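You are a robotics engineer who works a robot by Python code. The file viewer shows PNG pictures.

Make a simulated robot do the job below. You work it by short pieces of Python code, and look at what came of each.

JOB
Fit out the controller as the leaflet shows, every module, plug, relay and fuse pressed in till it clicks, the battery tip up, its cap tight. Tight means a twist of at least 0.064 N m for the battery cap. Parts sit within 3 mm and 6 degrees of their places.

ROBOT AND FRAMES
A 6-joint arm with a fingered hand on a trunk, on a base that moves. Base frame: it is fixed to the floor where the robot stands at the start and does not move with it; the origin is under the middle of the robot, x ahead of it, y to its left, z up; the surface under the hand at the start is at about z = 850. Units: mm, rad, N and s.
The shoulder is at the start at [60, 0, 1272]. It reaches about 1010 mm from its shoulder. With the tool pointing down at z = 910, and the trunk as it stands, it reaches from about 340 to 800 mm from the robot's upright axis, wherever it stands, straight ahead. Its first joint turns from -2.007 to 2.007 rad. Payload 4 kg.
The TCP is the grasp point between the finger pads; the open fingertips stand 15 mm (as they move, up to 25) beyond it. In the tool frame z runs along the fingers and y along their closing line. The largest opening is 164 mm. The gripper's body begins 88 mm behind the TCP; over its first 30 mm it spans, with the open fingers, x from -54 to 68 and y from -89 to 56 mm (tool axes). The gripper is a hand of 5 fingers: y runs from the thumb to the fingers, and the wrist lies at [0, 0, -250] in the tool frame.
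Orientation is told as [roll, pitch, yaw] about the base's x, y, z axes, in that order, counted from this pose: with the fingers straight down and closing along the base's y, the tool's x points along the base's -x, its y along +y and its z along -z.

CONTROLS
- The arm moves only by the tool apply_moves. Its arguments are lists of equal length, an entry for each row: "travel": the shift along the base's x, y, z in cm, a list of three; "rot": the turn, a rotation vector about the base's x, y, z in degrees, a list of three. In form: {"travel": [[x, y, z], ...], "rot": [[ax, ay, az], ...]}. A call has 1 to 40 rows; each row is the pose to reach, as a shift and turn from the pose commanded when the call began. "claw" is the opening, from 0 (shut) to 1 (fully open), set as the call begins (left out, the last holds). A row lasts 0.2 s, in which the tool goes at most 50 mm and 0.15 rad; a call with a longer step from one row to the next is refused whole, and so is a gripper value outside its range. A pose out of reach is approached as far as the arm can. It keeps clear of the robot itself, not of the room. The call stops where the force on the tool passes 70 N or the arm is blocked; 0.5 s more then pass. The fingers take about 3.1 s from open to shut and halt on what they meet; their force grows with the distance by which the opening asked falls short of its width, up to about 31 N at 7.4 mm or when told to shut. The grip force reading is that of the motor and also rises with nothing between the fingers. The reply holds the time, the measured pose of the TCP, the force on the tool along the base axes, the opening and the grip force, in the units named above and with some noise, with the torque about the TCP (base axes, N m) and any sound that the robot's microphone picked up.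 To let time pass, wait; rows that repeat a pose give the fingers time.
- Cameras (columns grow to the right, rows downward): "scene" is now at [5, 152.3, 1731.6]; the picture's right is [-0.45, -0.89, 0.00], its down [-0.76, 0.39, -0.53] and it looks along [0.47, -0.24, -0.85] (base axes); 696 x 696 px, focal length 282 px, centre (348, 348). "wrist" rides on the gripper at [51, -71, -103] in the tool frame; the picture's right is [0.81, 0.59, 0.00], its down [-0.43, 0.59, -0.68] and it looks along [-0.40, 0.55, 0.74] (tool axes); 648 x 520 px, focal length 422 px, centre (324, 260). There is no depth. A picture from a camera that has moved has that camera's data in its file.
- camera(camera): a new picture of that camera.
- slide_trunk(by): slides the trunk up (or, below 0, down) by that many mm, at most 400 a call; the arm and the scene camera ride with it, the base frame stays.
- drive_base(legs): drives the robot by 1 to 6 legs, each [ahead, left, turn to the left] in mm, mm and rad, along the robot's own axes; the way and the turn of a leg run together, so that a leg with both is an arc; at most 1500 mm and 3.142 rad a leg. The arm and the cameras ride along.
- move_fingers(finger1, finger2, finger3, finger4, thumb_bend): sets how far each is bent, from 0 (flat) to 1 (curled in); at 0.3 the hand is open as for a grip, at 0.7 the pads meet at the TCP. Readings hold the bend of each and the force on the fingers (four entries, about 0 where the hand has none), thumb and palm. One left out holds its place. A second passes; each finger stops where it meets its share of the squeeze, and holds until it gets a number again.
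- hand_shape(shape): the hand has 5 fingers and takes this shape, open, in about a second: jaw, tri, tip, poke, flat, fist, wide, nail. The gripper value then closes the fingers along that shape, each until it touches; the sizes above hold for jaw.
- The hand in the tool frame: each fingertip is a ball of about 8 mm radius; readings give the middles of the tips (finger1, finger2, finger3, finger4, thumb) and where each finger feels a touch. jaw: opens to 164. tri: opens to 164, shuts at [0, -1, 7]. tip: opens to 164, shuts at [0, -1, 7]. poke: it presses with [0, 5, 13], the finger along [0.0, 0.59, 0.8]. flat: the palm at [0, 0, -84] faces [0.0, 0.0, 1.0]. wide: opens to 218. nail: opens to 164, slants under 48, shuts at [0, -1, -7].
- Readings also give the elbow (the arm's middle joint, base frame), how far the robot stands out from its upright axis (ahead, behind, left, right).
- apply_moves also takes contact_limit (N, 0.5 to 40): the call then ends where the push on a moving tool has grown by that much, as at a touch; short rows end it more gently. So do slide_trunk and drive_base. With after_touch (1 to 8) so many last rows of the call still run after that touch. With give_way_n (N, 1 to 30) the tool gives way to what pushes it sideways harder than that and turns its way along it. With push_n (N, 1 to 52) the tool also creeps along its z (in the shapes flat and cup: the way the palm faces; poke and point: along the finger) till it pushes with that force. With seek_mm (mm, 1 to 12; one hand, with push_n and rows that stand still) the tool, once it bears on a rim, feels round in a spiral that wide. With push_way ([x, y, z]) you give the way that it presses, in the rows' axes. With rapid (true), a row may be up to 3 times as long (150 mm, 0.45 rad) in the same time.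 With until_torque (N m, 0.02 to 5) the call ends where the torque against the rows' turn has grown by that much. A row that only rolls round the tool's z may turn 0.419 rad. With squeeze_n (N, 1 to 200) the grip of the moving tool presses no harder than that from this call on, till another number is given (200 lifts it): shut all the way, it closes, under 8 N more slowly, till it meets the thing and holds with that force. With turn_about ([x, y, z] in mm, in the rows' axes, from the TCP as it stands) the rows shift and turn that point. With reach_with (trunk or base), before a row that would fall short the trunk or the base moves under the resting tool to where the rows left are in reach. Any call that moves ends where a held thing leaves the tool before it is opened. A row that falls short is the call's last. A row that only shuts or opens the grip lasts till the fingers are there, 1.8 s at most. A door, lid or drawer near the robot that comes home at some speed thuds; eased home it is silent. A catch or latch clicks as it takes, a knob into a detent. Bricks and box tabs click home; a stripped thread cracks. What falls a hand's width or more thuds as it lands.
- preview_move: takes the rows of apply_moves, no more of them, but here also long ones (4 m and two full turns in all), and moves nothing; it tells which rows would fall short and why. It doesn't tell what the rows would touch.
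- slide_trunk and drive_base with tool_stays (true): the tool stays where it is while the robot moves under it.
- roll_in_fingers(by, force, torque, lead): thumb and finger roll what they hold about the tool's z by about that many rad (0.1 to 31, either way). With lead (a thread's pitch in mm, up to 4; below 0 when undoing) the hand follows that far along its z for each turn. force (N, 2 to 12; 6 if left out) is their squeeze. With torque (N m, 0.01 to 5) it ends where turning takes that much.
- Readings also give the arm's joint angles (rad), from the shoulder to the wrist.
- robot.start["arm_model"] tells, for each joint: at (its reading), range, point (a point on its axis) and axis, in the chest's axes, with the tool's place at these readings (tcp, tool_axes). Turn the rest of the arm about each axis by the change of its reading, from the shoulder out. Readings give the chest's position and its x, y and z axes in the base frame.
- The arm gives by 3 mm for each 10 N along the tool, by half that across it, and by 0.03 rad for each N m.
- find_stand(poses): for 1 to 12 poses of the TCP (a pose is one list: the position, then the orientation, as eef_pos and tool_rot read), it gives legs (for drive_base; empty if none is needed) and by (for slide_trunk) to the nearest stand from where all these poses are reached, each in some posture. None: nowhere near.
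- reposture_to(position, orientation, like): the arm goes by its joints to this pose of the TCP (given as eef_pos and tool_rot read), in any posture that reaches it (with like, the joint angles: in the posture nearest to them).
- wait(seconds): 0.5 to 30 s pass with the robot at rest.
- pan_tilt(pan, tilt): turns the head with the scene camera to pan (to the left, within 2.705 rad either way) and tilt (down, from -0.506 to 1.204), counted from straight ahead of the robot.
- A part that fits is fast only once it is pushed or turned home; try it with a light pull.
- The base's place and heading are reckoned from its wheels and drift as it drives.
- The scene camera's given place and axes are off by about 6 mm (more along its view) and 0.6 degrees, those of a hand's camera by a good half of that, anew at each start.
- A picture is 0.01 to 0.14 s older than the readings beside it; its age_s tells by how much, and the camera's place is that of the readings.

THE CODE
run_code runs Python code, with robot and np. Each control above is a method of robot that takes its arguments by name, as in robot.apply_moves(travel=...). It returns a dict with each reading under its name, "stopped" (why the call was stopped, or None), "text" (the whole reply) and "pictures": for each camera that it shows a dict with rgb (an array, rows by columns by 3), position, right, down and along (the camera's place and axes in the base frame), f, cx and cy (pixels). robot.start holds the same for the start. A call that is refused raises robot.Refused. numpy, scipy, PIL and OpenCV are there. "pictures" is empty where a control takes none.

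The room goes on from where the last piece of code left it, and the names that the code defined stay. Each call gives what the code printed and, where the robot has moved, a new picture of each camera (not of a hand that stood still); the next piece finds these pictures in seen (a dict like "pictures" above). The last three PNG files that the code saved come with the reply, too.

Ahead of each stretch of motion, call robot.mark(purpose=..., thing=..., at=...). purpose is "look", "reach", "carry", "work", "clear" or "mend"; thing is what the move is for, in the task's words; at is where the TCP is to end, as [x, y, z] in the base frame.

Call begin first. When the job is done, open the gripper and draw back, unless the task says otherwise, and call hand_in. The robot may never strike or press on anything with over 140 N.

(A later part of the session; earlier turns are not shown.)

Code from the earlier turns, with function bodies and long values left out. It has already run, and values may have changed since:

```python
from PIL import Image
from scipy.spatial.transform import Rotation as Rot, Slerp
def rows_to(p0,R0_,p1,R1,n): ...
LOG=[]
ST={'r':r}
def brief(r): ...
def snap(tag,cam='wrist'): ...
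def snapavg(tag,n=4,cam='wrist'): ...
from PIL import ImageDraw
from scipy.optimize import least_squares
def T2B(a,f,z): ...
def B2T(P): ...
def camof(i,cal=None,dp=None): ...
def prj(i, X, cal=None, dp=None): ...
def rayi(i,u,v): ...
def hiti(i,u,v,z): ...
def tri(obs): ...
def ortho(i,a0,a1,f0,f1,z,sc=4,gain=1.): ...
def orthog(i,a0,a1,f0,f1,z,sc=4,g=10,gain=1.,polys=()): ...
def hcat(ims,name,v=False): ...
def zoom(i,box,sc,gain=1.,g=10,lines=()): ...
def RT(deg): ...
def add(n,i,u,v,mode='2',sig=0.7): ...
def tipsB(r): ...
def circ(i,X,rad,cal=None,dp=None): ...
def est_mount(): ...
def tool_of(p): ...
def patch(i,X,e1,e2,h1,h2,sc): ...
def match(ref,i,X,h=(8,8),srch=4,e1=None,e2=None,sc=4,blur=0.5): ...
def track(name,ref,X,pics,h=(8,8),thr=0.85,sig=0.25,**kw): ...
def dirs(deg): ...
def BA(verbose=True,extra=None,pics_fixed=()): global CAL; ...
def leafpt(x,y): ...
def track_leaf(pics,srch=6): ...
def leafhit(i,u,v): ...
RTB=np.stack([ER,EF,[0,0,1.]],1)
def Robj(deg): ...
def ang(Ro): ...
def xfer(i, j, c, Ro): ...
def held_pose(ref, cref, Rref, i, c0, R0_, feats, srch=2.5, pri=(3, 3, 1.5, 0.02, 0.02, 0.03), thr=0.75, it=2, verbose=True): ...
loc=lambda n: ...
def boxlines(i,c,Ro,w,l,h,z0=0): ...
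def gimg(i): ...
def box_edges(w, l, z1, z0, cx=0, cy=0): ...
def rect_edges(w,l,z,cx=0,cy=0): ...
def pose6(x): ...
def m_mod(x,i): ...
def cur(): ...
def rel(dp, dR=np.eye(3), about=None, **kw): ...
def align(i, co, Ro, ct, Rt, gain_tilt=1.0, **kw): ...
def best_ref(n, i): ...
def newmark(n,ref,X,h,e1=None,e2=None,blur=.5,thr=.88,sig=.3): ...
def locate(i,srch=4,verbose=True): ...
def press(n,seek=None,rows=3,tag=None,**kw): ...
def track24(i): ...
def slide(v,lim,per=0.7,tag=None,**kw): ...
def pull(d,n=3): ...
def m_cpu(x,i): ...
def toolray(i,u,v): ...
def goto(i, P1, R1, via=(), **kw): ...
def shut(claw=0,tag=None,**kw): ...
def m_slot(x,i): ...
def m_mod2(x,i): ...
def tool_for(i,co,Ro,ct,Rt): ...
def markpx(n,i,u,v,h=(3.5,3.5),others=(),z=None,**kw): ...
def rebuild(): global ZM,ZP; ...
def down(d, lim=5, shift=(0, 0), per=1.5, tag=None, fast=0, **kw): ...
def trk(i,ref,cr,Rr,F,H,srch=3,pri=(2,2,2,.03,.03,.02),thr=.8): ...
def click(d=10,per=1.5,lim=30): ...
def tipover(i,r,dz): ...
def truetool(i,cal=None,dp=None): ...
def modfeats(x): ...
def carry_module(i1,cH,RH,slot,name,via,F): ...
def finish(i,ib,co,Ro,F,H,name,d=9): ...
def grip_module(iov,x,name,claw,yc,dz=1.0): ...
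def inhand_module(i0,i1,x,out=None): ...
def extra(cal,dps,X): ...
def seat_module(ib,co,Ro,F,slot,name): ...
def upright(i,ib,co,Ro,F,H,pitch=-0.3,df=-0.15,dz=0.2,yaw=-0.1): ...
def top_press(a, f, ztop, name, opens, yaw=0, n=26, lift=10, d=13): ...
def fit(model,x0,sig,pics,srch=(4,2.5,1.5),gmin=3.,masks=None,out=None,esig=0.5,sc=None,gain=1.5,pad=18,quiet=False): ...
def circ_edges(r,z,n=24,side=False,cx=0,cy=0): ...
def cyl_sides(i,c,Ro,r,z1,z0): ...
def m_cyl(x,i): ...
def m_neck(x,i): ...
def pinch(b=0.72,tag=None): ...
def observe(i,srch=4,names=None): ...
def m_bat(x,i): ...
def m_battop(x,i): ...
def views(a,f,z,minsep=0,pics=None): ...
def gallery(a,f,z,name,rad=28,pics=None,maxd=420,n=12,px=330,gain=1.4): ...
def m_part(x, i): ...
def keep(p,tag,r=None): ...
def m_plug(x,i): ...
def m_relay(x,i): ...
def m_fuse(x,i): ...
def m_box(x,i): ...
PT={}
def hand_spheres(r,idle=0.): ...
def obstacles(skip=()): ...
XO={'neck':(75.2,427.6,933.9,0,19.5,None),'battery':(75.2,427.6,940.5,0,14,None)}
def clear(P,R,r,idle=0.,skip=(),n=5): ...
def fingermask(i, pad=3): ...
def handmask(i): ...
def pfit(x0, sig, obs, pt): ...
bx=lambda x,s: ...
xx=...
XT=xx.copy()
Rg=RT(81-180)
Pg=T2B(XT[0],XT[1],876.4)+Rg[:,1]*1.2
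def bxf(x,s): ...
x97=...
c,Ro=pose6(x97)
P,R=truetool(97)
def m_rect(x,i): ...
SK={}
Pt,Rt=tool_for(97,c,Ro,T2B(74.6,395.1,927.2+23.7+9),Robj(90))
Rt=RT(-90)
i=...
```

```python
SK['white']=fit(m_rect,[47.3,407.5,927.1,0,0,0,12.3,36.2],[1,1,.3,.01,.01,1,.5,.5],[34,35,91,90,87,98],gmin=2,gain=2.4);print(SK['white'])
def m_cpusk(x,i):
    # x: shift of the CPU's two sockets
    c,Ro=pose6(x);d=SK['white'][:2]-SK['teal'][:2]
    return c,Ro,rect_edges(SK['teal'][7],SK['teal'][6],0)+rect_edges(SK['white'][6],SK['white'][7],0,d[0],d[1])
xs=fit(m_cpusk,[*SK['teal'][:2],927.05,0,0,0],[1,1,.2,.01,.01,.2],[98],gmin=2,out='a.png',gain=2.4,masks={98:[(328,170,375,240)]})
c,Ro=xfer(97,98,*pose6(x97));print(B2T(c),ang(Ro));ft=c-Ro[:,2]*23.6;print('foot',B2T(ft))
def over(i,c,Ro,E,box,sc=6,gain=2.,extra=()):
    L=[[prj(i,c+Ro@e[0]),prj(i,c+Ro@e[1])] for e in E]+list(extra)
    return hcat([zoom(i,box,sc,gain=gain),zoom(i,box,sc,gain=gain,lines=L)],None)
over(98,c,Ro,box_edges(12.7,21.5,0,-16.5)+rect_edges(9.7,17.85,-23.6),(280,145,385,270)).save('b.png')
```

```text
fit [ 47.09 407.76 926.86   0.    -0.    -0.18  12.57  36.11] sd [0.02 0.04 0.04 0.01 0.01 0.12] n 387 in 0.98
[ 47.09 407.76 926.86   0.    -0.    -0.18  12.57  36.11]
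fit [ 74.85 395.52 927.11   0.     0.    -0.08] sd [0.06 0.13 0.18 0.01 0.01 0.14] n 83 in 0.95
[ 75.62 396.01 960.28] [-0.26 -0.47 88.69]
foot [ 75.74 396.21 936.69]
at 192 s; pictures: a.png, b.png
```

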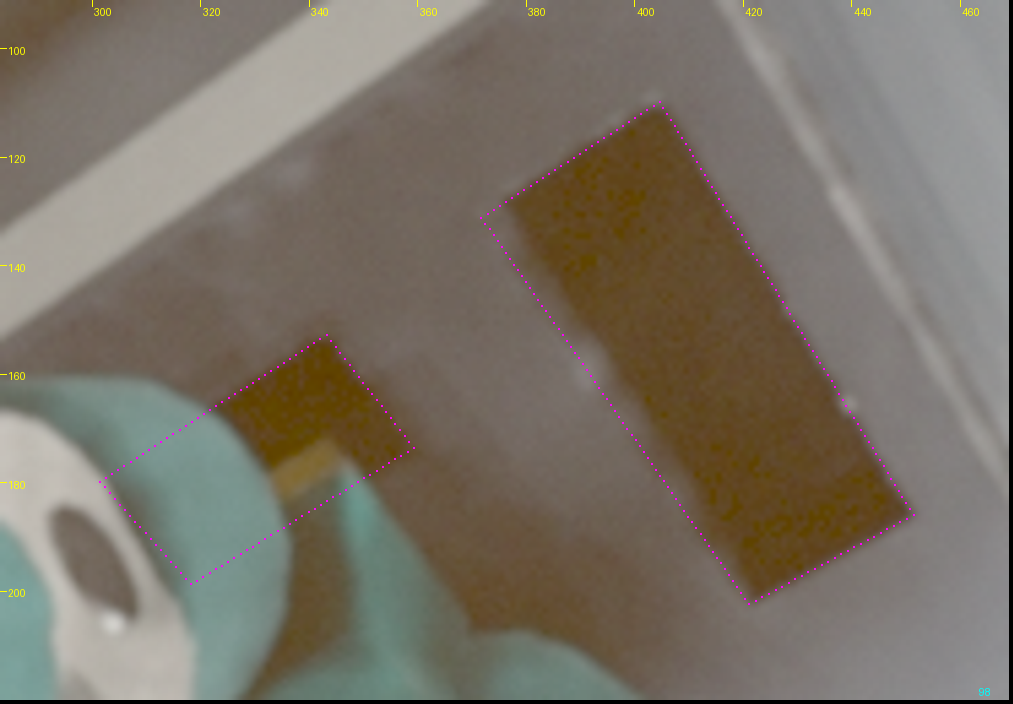

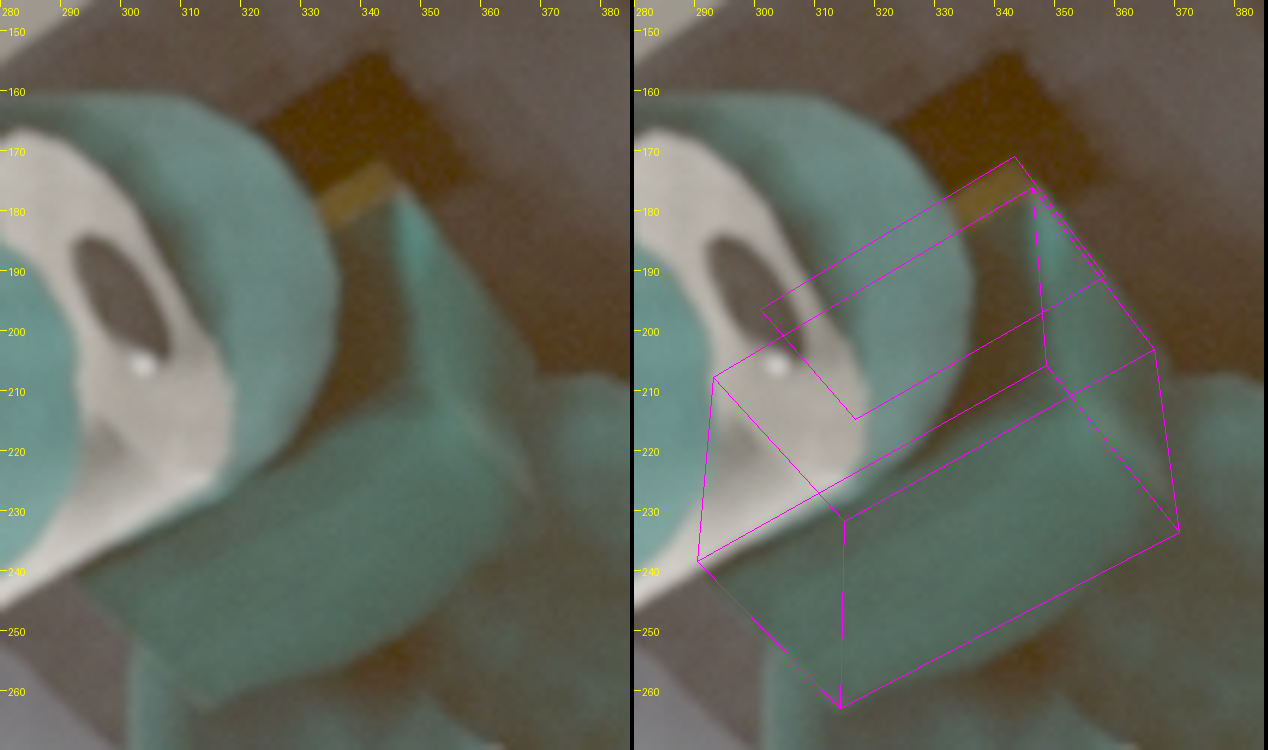

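```python
def insert(i,c,Ro,H,sk,Rt,gap=1.5,depth=8,lim=5,tilt=1.,tag=None):
    # one path: line up over the mouth, then straight down
    P,R=truetool(i);rv=Rot.from_matrix(Rt@Ro.T).as_rotvec();rv[:2]*=tilt;dR=Rot.from_rotvec(rv).as_matrix()
    ft=c-Ro[:,2]*H;tg=T2B(sk[0],sk[1],sk[2]+gap);Pm=tg+dR@(P-ft);d=Pm-P
    print('shift',d@RTB,'rot',np.degrees(rv)@RTB)
    n=max(1,int(np.ceil(max(np.linalg.norm(d)/4.5,np.linalg.norm(rv)/.03))));tr=[];ro=[]
    for k in range(1,n+1):
        s=k/n;s2=min(1,s*1.5);tr.append([d[0]*s2,d[1]*s2,d[2]*s]);ro.append(np.degrees(rv)*s2)
    m=int(np.ceil((gap+depth)/1.5))
    for k in range(1,m+1): tr.append(list(d-[0,0,(gap+depth)*k/m]));ro.append(np.degrees(rv))
    r=robot.apply_moves(travel=(np.array(tr)/10).tolist(),rot=np.array(ro).tolist(),contact_limit=lim);ST['r']=r;brief(r)
    j=snap(tag or 'insert');locate(j);c2,R2=xfer(i,j,c,Ro);print('foot if rigid',B2T(c2-R2[:,2]*H),'depth %.1f'%(sk[2]-(c2-R2[:,2]*H)[2]));return j
i=insert(98,c,Ro,23.6,xs,Robj(89.7),tilt=0,lim=5,tag='teal in');LOG[i]['geomask']=True
c2,R2=xfer(98,i,c,Ro);over(i,c2,R2,box_edges(12.7,21.5,0,-16.5)+rect_edges(9.7,17.85,-23.6),(280,145,385,270)).save('b.png')
```

```text
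shift [-0.9  -0.7  -8.08] rot [0.   0.   1.01]
t: 193.7 | eef_pos: [349.3, -201.2, 949.7] | tool_rot: [0.003, -0.001, -1.894] | contact_force: [0.5, -1.5, 1.1] | ft_torque: [0.0, -0.02, -0.02] | grip_width: 12.8 | grasp_force: 15.1 | bend: [0.27, 0.69, 0.69, 0.17, 0.66] | finger forces: [0.0, 9.1, 8.6, 0.0, 14.6, 0.0] | fingertips: [[88.9, -28.6, 5.2], [6.4, 10.4, 6.3], [-6.5, 10.6, 5.5], [-100.0, -32.1, 0.2], [-0.2, -13.1, 4.9]] | touch: [-, [6.8, 5.7, 8.0], [-7.3, 6.0, 8.1], -, [0.4, -8.0, 6.5]] | joints allow a turn about the tool's z of: [2.967, -2.967] | stopped in row 8: the force on the tool changed by as much as was asked; the commanded pose now lies on the row's line, as far along as the tool got
pic 99 teal in
located 99 marks 10 plate 10 med 0.74 max 0.98 [-0.2   0.1   0.28] [ 2.01  0.21 -0.08]
foot if rigid [ 74.46 396.68 925.6 ] depth 1.5
at 194 s; pictures: scene, wrist, b.png
```

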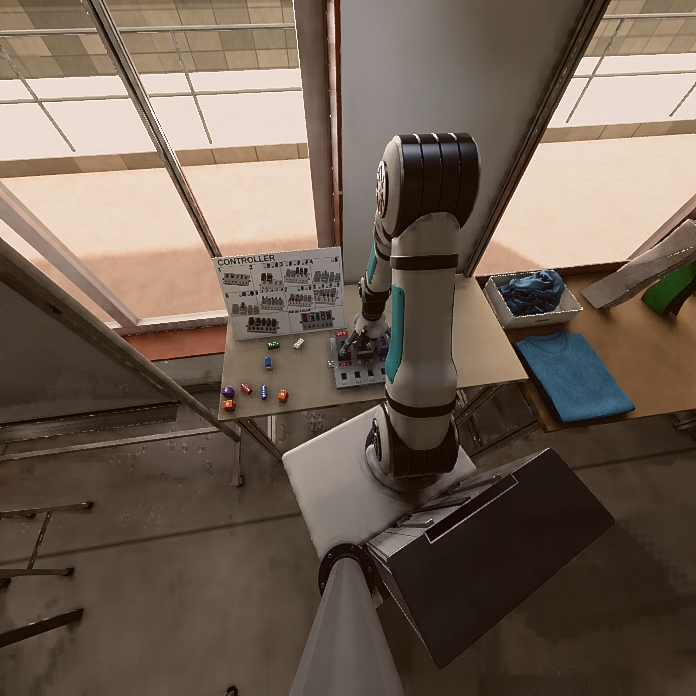

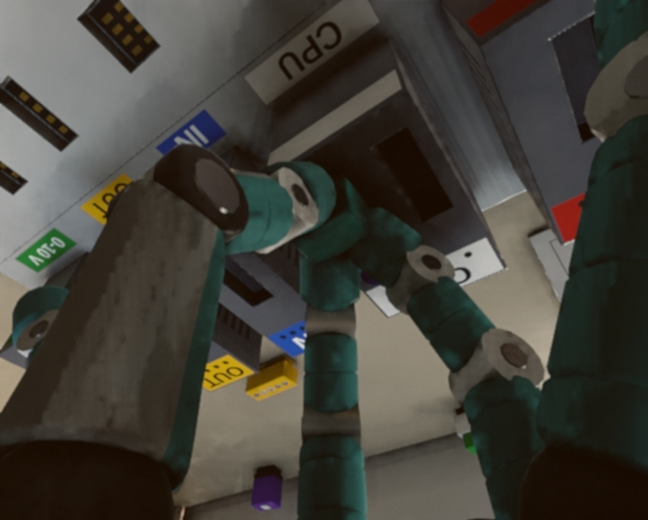

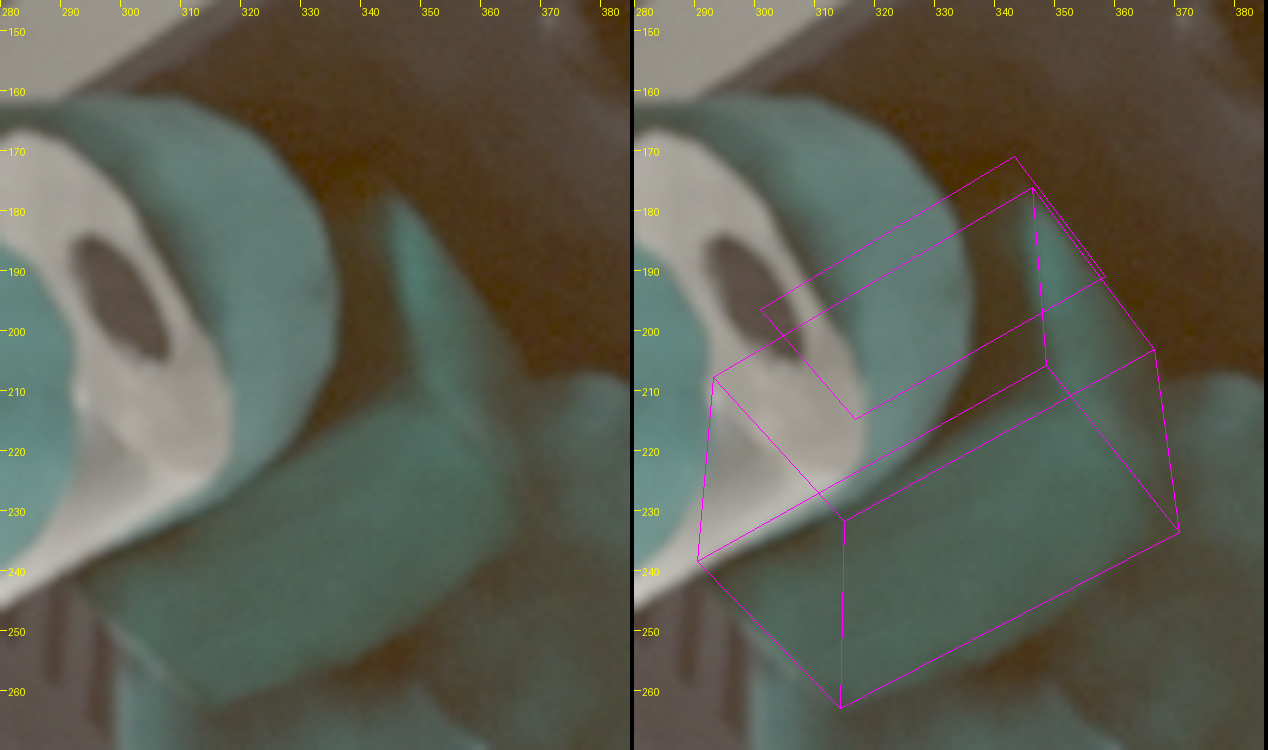

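```python
xs2=fit(m_cpusk,[*SK['teal'][:2],927.05,0,0,0],[1,1,.2,.01,.01,.2],[99],gmin=2,out='a.png',gain=2.4,masks={99:[(290,150,375,240)]})
def avg_pic(i,n=12):
    A=[LOG[i]['rgb'].astype(float)]
    for k in range(n): A.append(robot.camera(camera='wrist')['pictures']['wrist']['rgb'].astype(float))
    return np.mean(A,0)
def zoomf(a,box,sc,lo=None,hi=None,lines=(),gain=1.5):
    c=a[box[1]:box[3],box[0]:box[2]];lo=np.percentile(c,.5) if lo is None else lo;hi=np.percentile(c,75) if hi is None else hi
    c=(255*np.clip((c-lo)/(hi-lo),0,1)**(1/gain)).astype(np.uint8);im=Image.fromarray(c).resize((int(c.shape[1]*sc),int(c.shape[0]*sc)),Image.BICUBIC);d=ImageDraw.Draw(im)
    for u in range(int(np.ceil(box[0]/10))*10,box[2],10): d.line([(u-box[0])*sc,0,(u-box[0])*sc,6],fill=(255,255,0));d.text(((u-box[0])*sc+2,6),str(u),fill=(255,255,0))
    for v in range(int(np.ceil(box[1]/10))*10,box[3],10): d.line([0,(v-box[1])*sc,6,(v-box[1])*sc],fill=(255,255,0));d.text((8,(v-box[1])*sc-4),str(v),fill=(255,255,0))
    for L in lines: d.line([((u-box[0])*sc,(v-box[1])*sc) for u,v in L],fill=(255,0,255))
    return im
A=avg_pic(99);cs,Rs=pose6(xs2)
L=[[prj(99,cs+Rs@e[0]),prj(99,cs+Rs@e[1])] for e in rect_edges(18.6,10.4,0)]
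hcat([zoomf(A,(315,150,380,225),10,hi=60),zoomf(A,(315,150,380,225),10,hi=60,lines=L)],'b.png')
```

```text
fit [ 74.96 395.55 927.13   0.     0.    -0.14] sd [0.07 0.16 0.19 0.01 0.01 0.17] n 57 in 1.00
at 194 s; pictures: a.png, b.png
```

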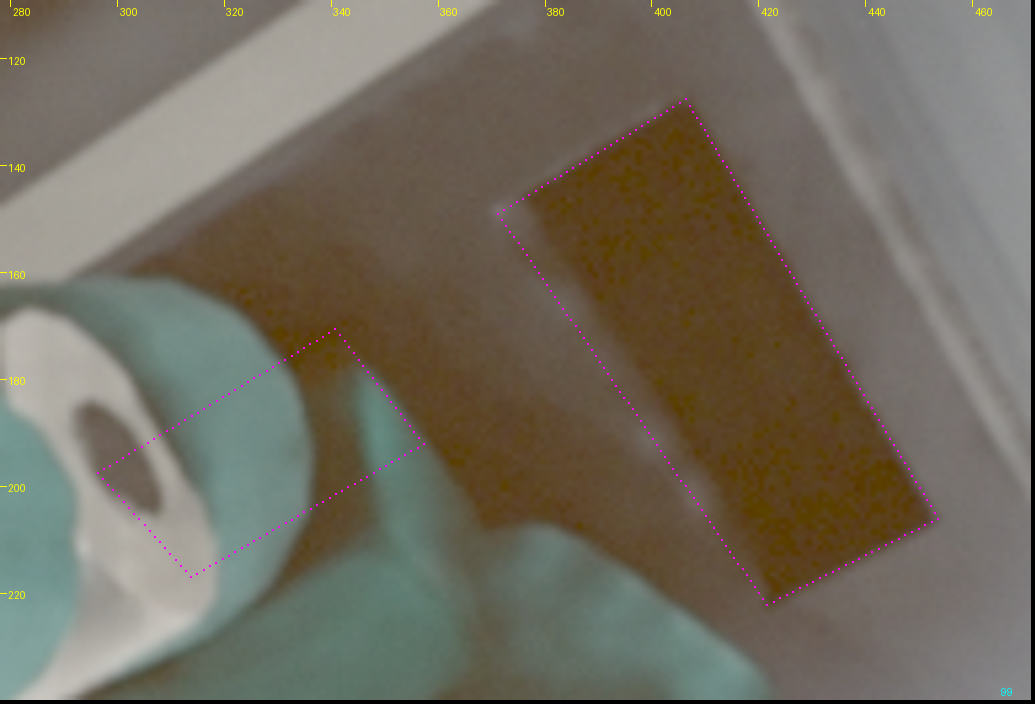

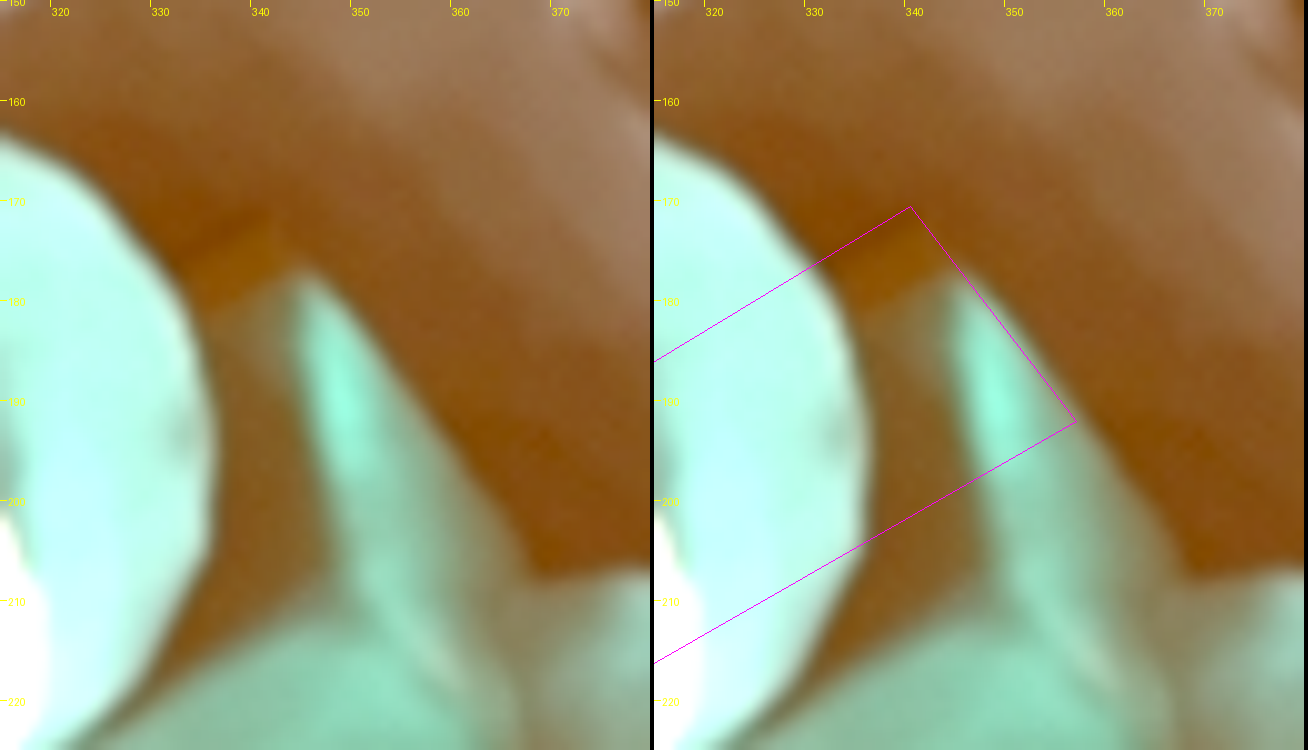

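```python
robot.mark(purpose='work',thing='teal memory module',at=list(T2B(75,396.5,944)))
i=down(8,lim=10,shift=(0.6,-0.9),per=1.0,tag='teal in2');locate(i);LOG[i]['geomask']=True
c2,R2=xfer(98,i,c,Ro);print(B2T(c2-R2[:,2]*23.6))
A=avg_pic(i);L=[[prj(i,cs+Rs@e[0]),prj(i,cs+Rs@e[1])] for e in rect_edges(18.6,10.4,0)]
hcat([zoomf(A,(285,150,385,270),6,hi=80),zoomf(A,(285,150,385,270),6,hi=80,lines=L)],'b.png')
```

```text
t: 195.7 | eef_pos: [348.9, -202.1, 944.8] | tool_rot: [0.009, -0.001, -1.894] | contact_force: [4.1, -1.4, 6.3] | ft_torque: [-0.01, -0.07, 0.0] | grip_width: 13.1 | grasp_force: 14.9 | bend: [0.27, 0.68, 0.69, 0.17, 0.66] | finger forces: [0.0, 10.9, 9.7, 0.0, 15.1, 0.1] | fingertips: [[88.9, -28.6, 5.2], [6.4, 10.4, 6.3], [-6.5, 10.6, 5.5], [-100.0, -32.1, 0.2], [-0.2, -13.1, 4.9]] | touch: [-, [6.8, 5.4, 9.3], [-6.5, 6.3, 8.0], -, [0.6, -7.7, 5.4]] | joints allow a turn about the tool's z of: [2.967, -2.967] | heard: snap
pic 100 teal in2
located 100 marks 10 plate 10 med 0.74 max 1.06 [0.04 0.51 0.22] [2.74 0.68 0.  ]
[ 75.07 396.5  919.61]
at 196 s; pictures: scene, wrist, b.png
```

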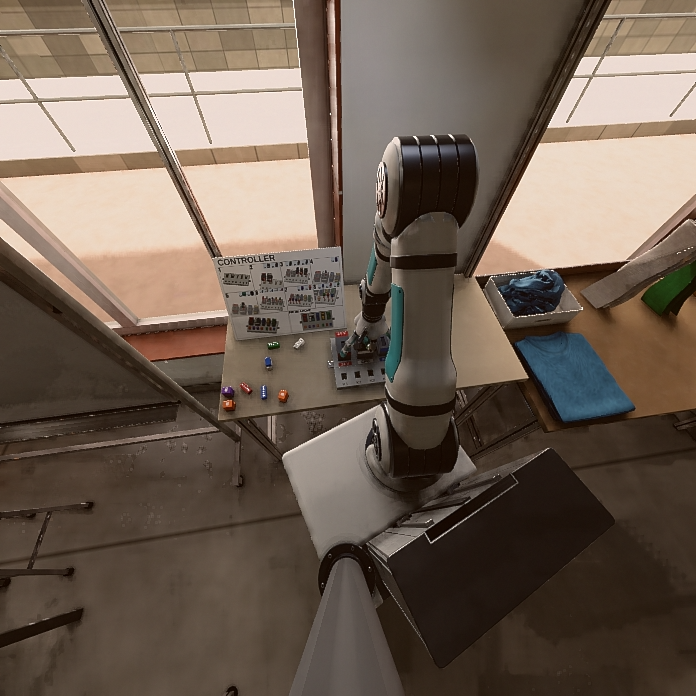

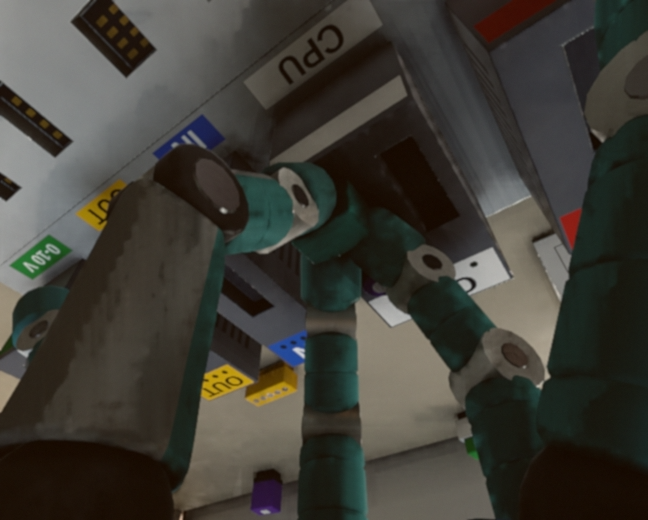

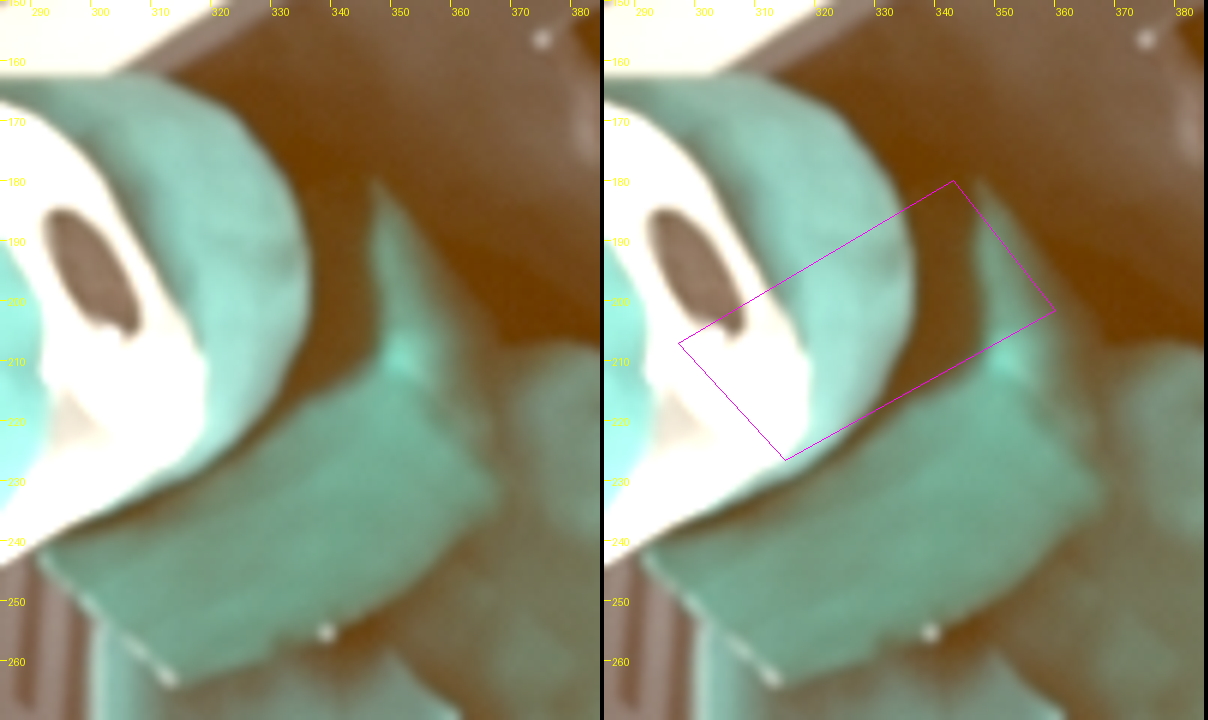

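```python
r=pull(4.0,n=3)
i=snap('teal pulled');locate(i);LOG[i]['geomask']=True
c2,R2=xfer(98,i,c,Ro);print(B2T(c2-R2[:,2]*23.6))
```

```text
t: 196.7 | eef_pos: [348.6, -202.1, 945.3] | tool_rot: [0.007, -0.001, -1.894] | contact_force: [4.3, -1.9, -2.6] | mean force: [3.62, -0.42, -3.06] | ft_torque: [-0.03, -0.06, 0.0] | grip_width: 13.0 | grasp_force: 15.0 | bend: [0.27, 0.68, 0.68, 0.17, 0.66] | finger forces: [0.0, 9.9, 9.3, 0.0, 13.7, 0.1] | fingertips: [[88.9, -28.6, 5.2], [6.4, 10.4, 6.3], [-6.5, 10.6, 5.5], [-100.0, -32.1, 0.2], [-0.2, -13.1, 4.9]] | touch: [-, [7.0, 6.6, 9.5], [-8.0, 5.6, 8.9], -, [0.1, -8.1, 5.5]] | joints allow a turn about the tool's z of: [2.967, -2.967]
pic 101 teal pulled
located 101 marks 10 plate 10 med 0.76 max 0.94 [-0.33  0.02  1.24] [ 1.56  0.47 -1.01]
[ 75.12 396.27 919.98]
at 197 s; pictures: scene, wrist
```

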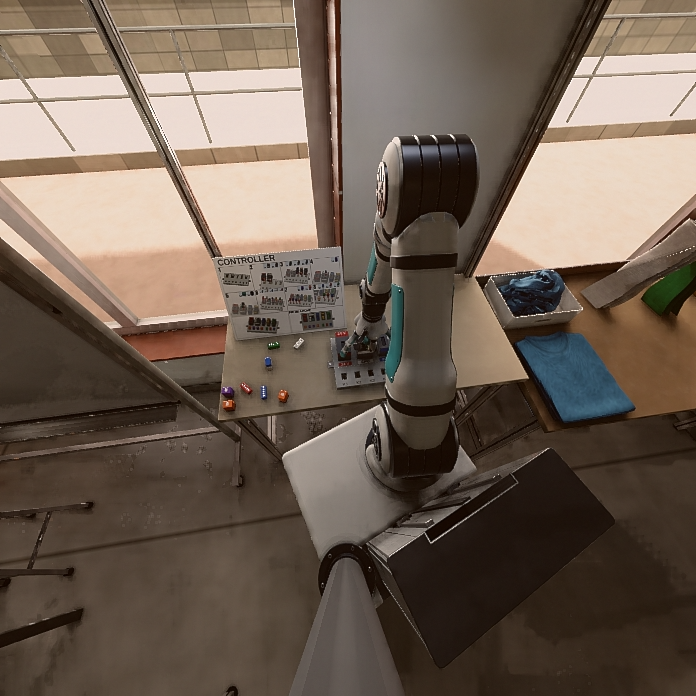

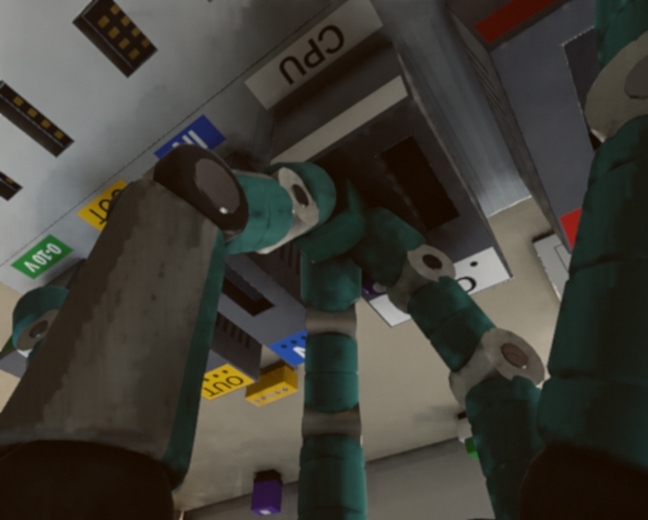

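```python
xc=fit(m_cyl,[357,447,872.5,0,0,0,12.8,22],[3,3,2,.01,.01,.01,1,2],[72,80],srch=(5,3,1.5),gmin=2,out='a.png',gain=2);print(xc)
XO['teal']=(75,395.7,943.6,0,21.5,12.8);PT.pop('teal',None)
robot.mark(purpose='clear',thing='teal memory module',at=list(T2B(75,396.5,975)))
r=robot.apply_moves(travel=[[0,0,-.1]],rot=[[0,0,0]],claw=0.13);ST['r']=r;brief(r)
i=snap('teal released');locate(i);P,R=truetool(i)
robot.mark(purpose='reach',thing='battery cap',at=list(T2B(xc[0],xc[1],876)))
i=goto(i,T2B(100,398,985),RT(-80),via=[(P+[0,0,22],R)],tag='off teal',step=25);locate(i)
zoom(i,(250,90,450,290),5,gain=2).save('b.png')
```

```text
fit [356.53 446.35 872.08   0.     0.    -0.    12.72  22.28] sd [0.14 0.14 0.31 0.01 0.01 0.01] n 74 in 0.88
[356.53 446.35 872.08   0.     0.    -0.    12.72  22.28]
t: 197.4 | eef_pos: [347.7, -200.8, 945.4] | tool_rot: [0.006, -0.002, -1.893] | contact_force: [2.7, -0.7, 1.3] | ft_torque: [-0.02, 0.01, -0.01] | grip_width: 14.7 | grasp_force: 0.1 | bend: [0.27, 0.67, 0.67, 0.17, 0.66] | finger forces: [0.0, 1.5, 1.3, 0.1, 0.2, 0.0] | fingertips: [[88.9, -28.6, 5.2], [6.6, 12.1, 6.6], [-8.1, 12.1, 7.6], [-100.0, -32.1, 0.2], [0.1, -13.5, 6.3]] | touch: [-, [5.9, 8.4, 7.0], [-6.4, 8.2, 7.1], -, -] | joints allow a turn about the tool's z of: [2.967, -2.967]
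pic 102 teal released
located 102 marks 9 plate 9 med 0.73 max 0.96 [-0.68 -0.35  0.05] [ 1.33  0.34 -1.16]
t: 199.6 | eef_pos: [342.1, -224.4, 983.7] | tool_rot: [-0.004, 0.001, -1.736] | contact_force: [0.5, 0.6, -0.2] | ft_torque: [0.02, 0.0, 0.01] | grip_width: 21.1 | grasp_force: 0.0 | bend: [0.0, 0.65, 0.65, 0.04, 0.65] | finger forces: [0.1, 0.0, 0.1, 0.0, 0.0, 0.0] | fingertips: [[110.4, -35.3, -8.4], [10.9, 15.3, 7.1], [-10.9, 14.6, 6.8], [-110.3, -34.9, -8.1], [-0.3, -17.8, 5.0]] | joints allow a turn about the tool's z of: [3.316, -2.618]
pic 103 off teal
located 103 marks 13 plate 13 med 0.26 max 1.61 [-0.61  0.28 -0.42] [ 1.95  0.64 -0.07]
at 200 s; pictures: scene, wrist, a.png, b.png
```

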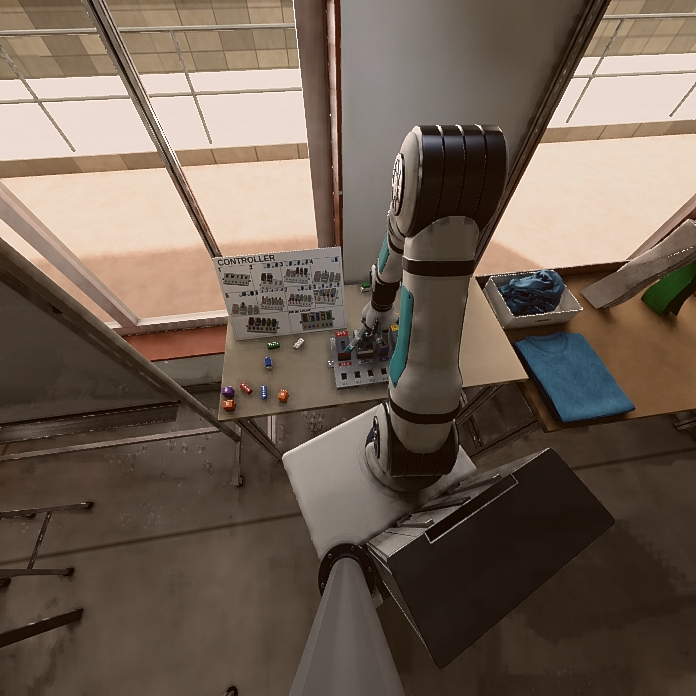

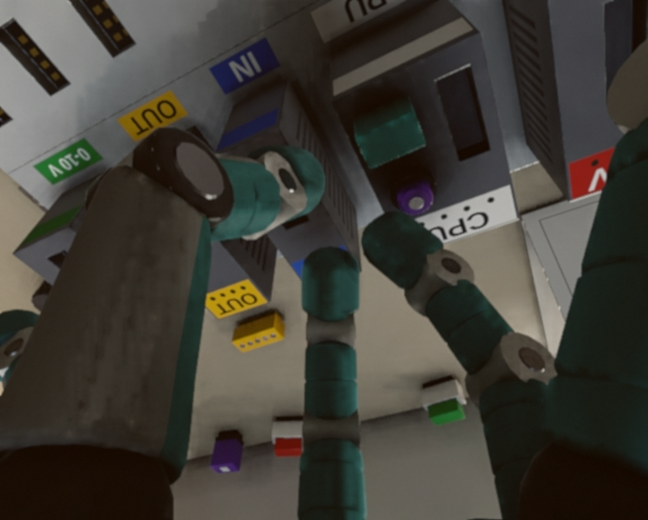

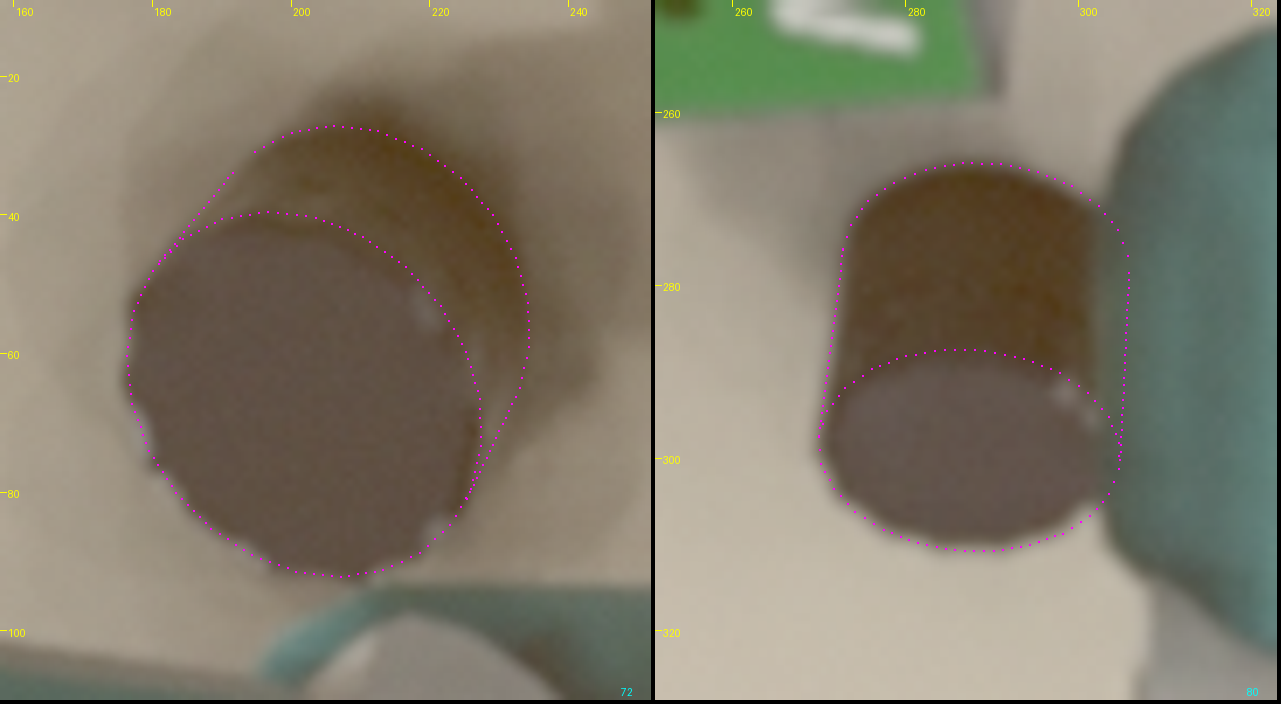

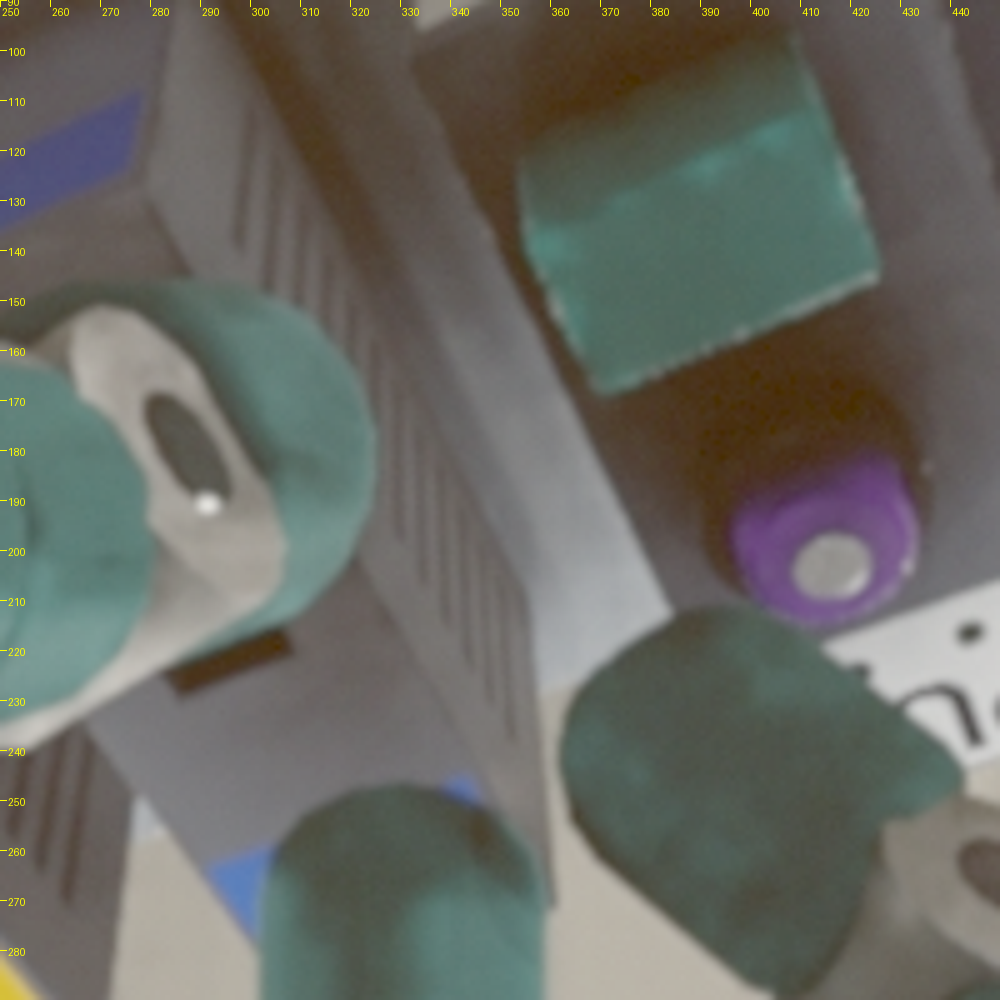

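```python
i=goto(103,T2B(356.5,446.4,900),RT(10),via=[(T2B(260,425,988),RT(-30)),(T2B(345,443,960),RT(2)),(T2B(356.5,446.4,925),RT(10))],tag='over cap',claw=0.215);locate(i)
xc2=fit(m_cyl,xc,[2,2,.4,.01,.01,.01,.4,.5],[i],srch=(6,3,1.5),gmin=2,out='a.png',gain=2);print(xc2,B2T(truetool(i)[0]))
```

```text
t: 203.6 | eef_pos: [303.1, -484.4, 899.7] | tool_rot: [0.0, 0.002, -0.159] | contact_force: [-0.6, 0.7, -0.3] | ft_torque: [-0.02, 0.01, 0.01] | grip_width: 35.3 | grasp_force: 0.1 | bend: [0.0, 0.61, 0.61, 0.04, 0.61] | finger forces: [0.0, 0.0, 0.0, 0.0, 0.0, 0.0] | fingertips: [[111.6, -35.7, -9.9], [14.8, 20.6, 7.2], [-15.3, 20.9, 7.1], [-110.3, -34.9, -8.1], [0.0, -26.4, 6.2]] | joints allow a turn about the tool's z of: [5.236, -0.524]
pic 104 over cap
located 104 marks 2 plate 2 med 1.40 max 2.53 [-0.12 -0.3  -0.08] [-0.43 -0.8   0.44]
fit [355.74 446.52 872.13   0.     0.    -0.    12.8   22.45] sd [0.25 0.14 0.39 0.01 0.01 0.01] n 61 in 0.92
[355.74 446.52 872.13   0.     0.    -0.    12.8   22.45] [356.77 445.67 899.82]
at 204 s; pictures: scene, wrist, a.png
```

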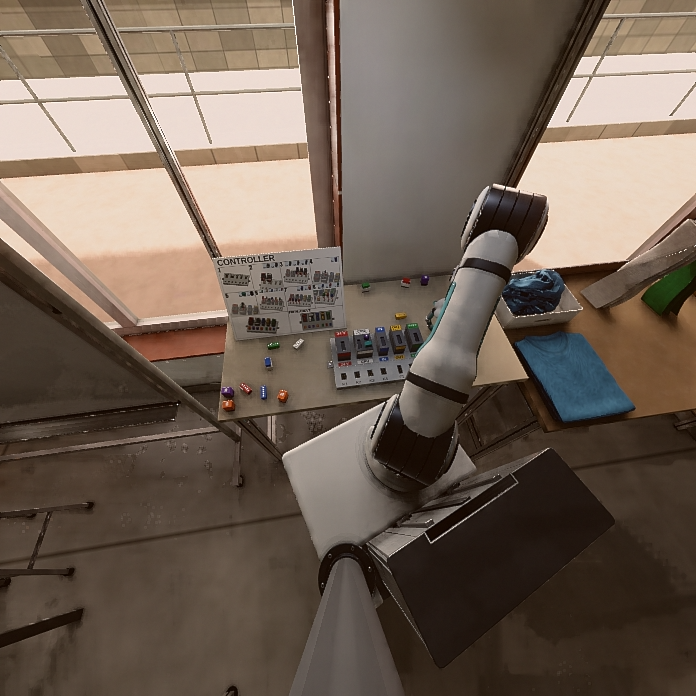

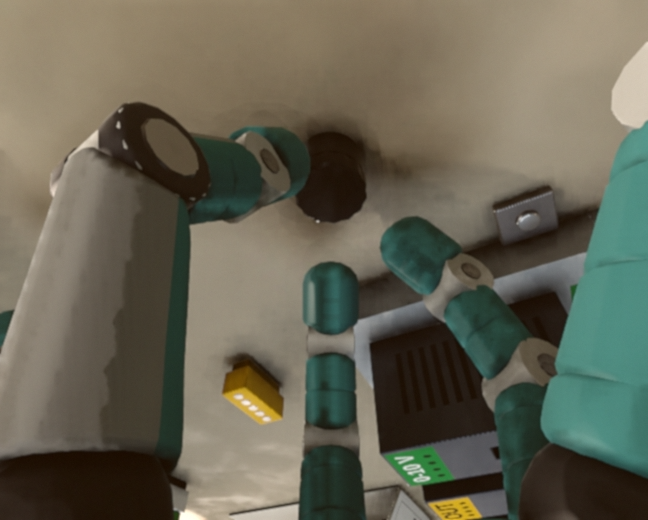

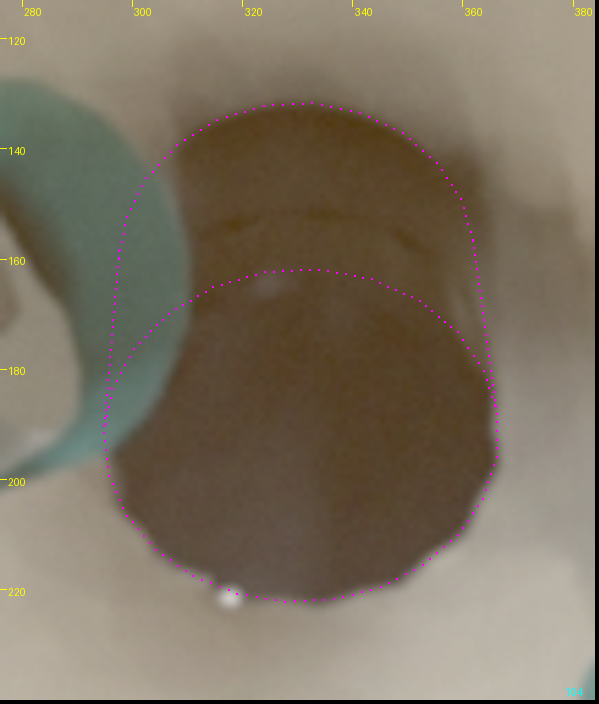

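```python
Pg=T2B(xc2[0],xc2[1],873.9)
i=goto(104,Pg,RT(10),tag='cap down',step=5,contact_limit=3)
if not ST['r']['stopped']:
    i=shut(0,tag='cap held',squeeze_n=12);locate(i)
    xh=fit(m_cyl,[*xc2[:6],12.75,22.3],[2,2,.6,3,3,.01,.15,.3],[i],srch=(6,3,1.5),gmin=2,out='a.png',gain=2.2);print(xh,B2T(truetool(i)[0]))
```

```text
t: 205.5 | eef_pos: [304.7, -483.6, 874.0] | tool_rot: [0.0, 0.002, -0.161] | contact_force: [0.7, -0.6, -0.1] | ft_torque: [-0.01, -0.01, -0.02] | grip_width: 35.3 | grasp_force: 0.0 | bend: [0.0, 0.61, 0.61, 0.04, 0.61] | finger forces: [0.1, 0.0, 0.0, 0.0, 0.0, 0.0] | fingertips: [[111.6, -35.7, -9.9], [14.8, 20.6, 7.2], [-15.3, 20.9, 7.1], [-110.3, -34.9, -8.1], [0.0, -26.4, 6.2]] | joints allow a turn about the tool's z of: [5.236, -0.698]
pic 105 cap down
t: 206.6 | eef_pos: [304.8, -483.4, 874.0] | tool_rot: [0.0, 0.002, -0.161] | contact_force: [0.0, -0.2, 0.5] | mean force: [0.05, 0.24, 0.31] | ft_torque: [-0.03, 0.01, 0.0] | grip_width: 21.5 | grasp_force: 8.7 | bend: [0.0, 0.65, 0.65, 0.08, 0.64] | finger forces: [0.0, 4.3, 4.0, 0.0, 6.5, 0.1] | fingertips: [[111.6, -35.7, -9.9], [10.8, 15.2, 6.3], [-9.4, 14.2, 7.3], [-109.7, -35.1, -7.6], [-0.1, -20.6, 6.9]] | touch: [-, [8.5, 9.7, 6.8], [-6.2, 9.0, 6.6], -, [-0.4, -14.5, 6.5]] | joints allow a turn about the tool's z of: [5.236, -0.698]
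pic 106 cap held
located 106 no marks
fit [355.33 447.29 872.3   -1.8   -3.51  -0.    12.76  22.42] sd [0.38 0.19 0.51 0.46 0.51 0.01] n 75 in 0.79
[355.33 447.29 872.3   -1.8   -3.51  -0.    12.76  22.42] [355.26 447.24 874.17]
at 207 s; pictures: scene, wrist, a.png
```

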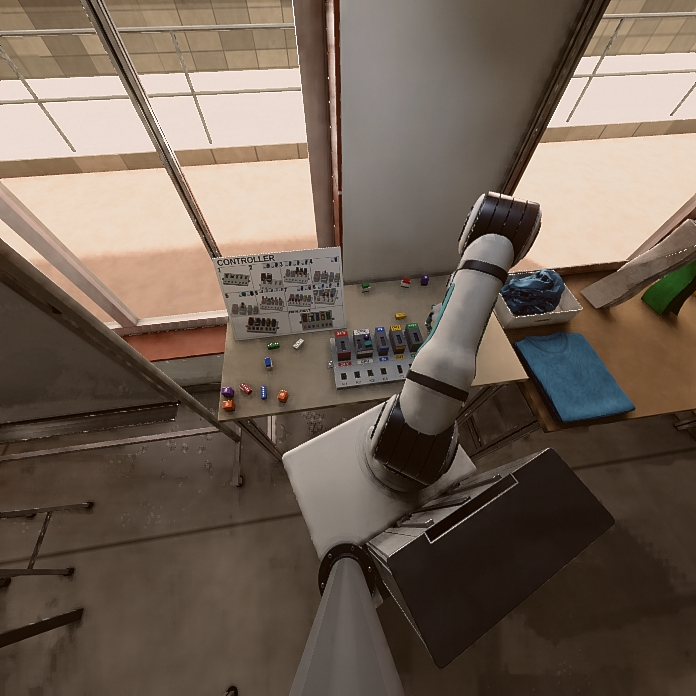

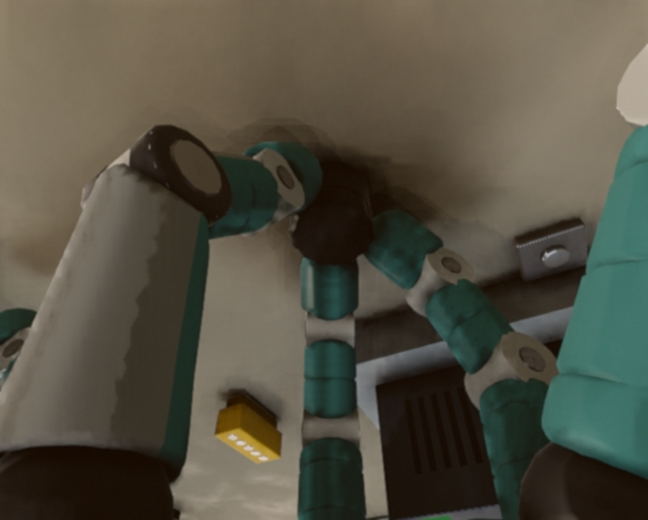

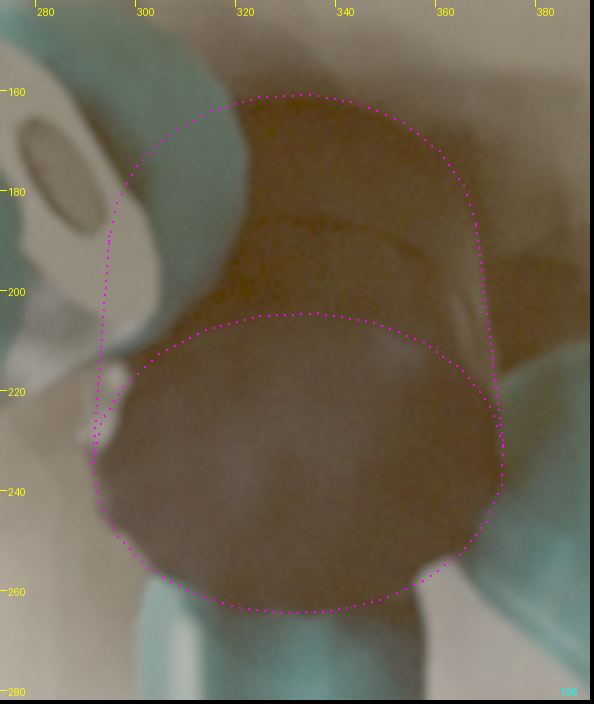

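```python
robot.mark(purpose='carry',thing='battery cap',at=list(T2B(75.2,427.6,957)))
P,R=truetool(106)
i=goto(106,P+T2B(-4,0,75),RT(10),tag='cap up');locate(i)
A=avg_pic(i,10);LOG[i]['rgb0']=LOG[i]['rgb'];LOG[i]['rgb']=A.round().astype(np.uint8)
A5=LOG[105]['rgb'].astype(float)
hcat([zoomf(A,(275,140,395,280),5.5,hi=110),zoomf(A5,(275,140,395,280),5.5,hi=110)],'a.png')
```

```text
t: 207.8 | eef_pos: [305.1, -480.1, 949.3] | tool_rot: [0.0, 0.002, -0.161] | contact_force: [-0.2, 1.0, -0.4] | ft_torque: [0.02, 0.02, 0.0] | grip_width: 21.0 | grasp_force: 10.1 | bend: [0.2, 0.65, 0.65, 0.24, 0.64] | finger forces: [0.0, 6.0, 5.8, 0.0, 9.8, 0.0] | fingertips: [[97.2, -30.6, 0.9], [10.8, 15.2, 6.3], [-10.3, 14.0, 5.9], [-93.0, -30.4, 3.3], [-0.2, -19.2, 5.6]] | touch: [-, [8.4, 10.2, 7.1], [-6.8, 9.9, 6.7], -, [0.2, -12.7, 6.0]] | joints allow a turn about the tool's z of: [5.236, -0.698]
pic 107 cap up
located 107 marks 6 plate 4 med 0.25 max 2.49 [-0.68  0.12 -0.45] [-0.31 -1.85 -0.77]
at 208 s; pictures: scene, wrist, a.png
```

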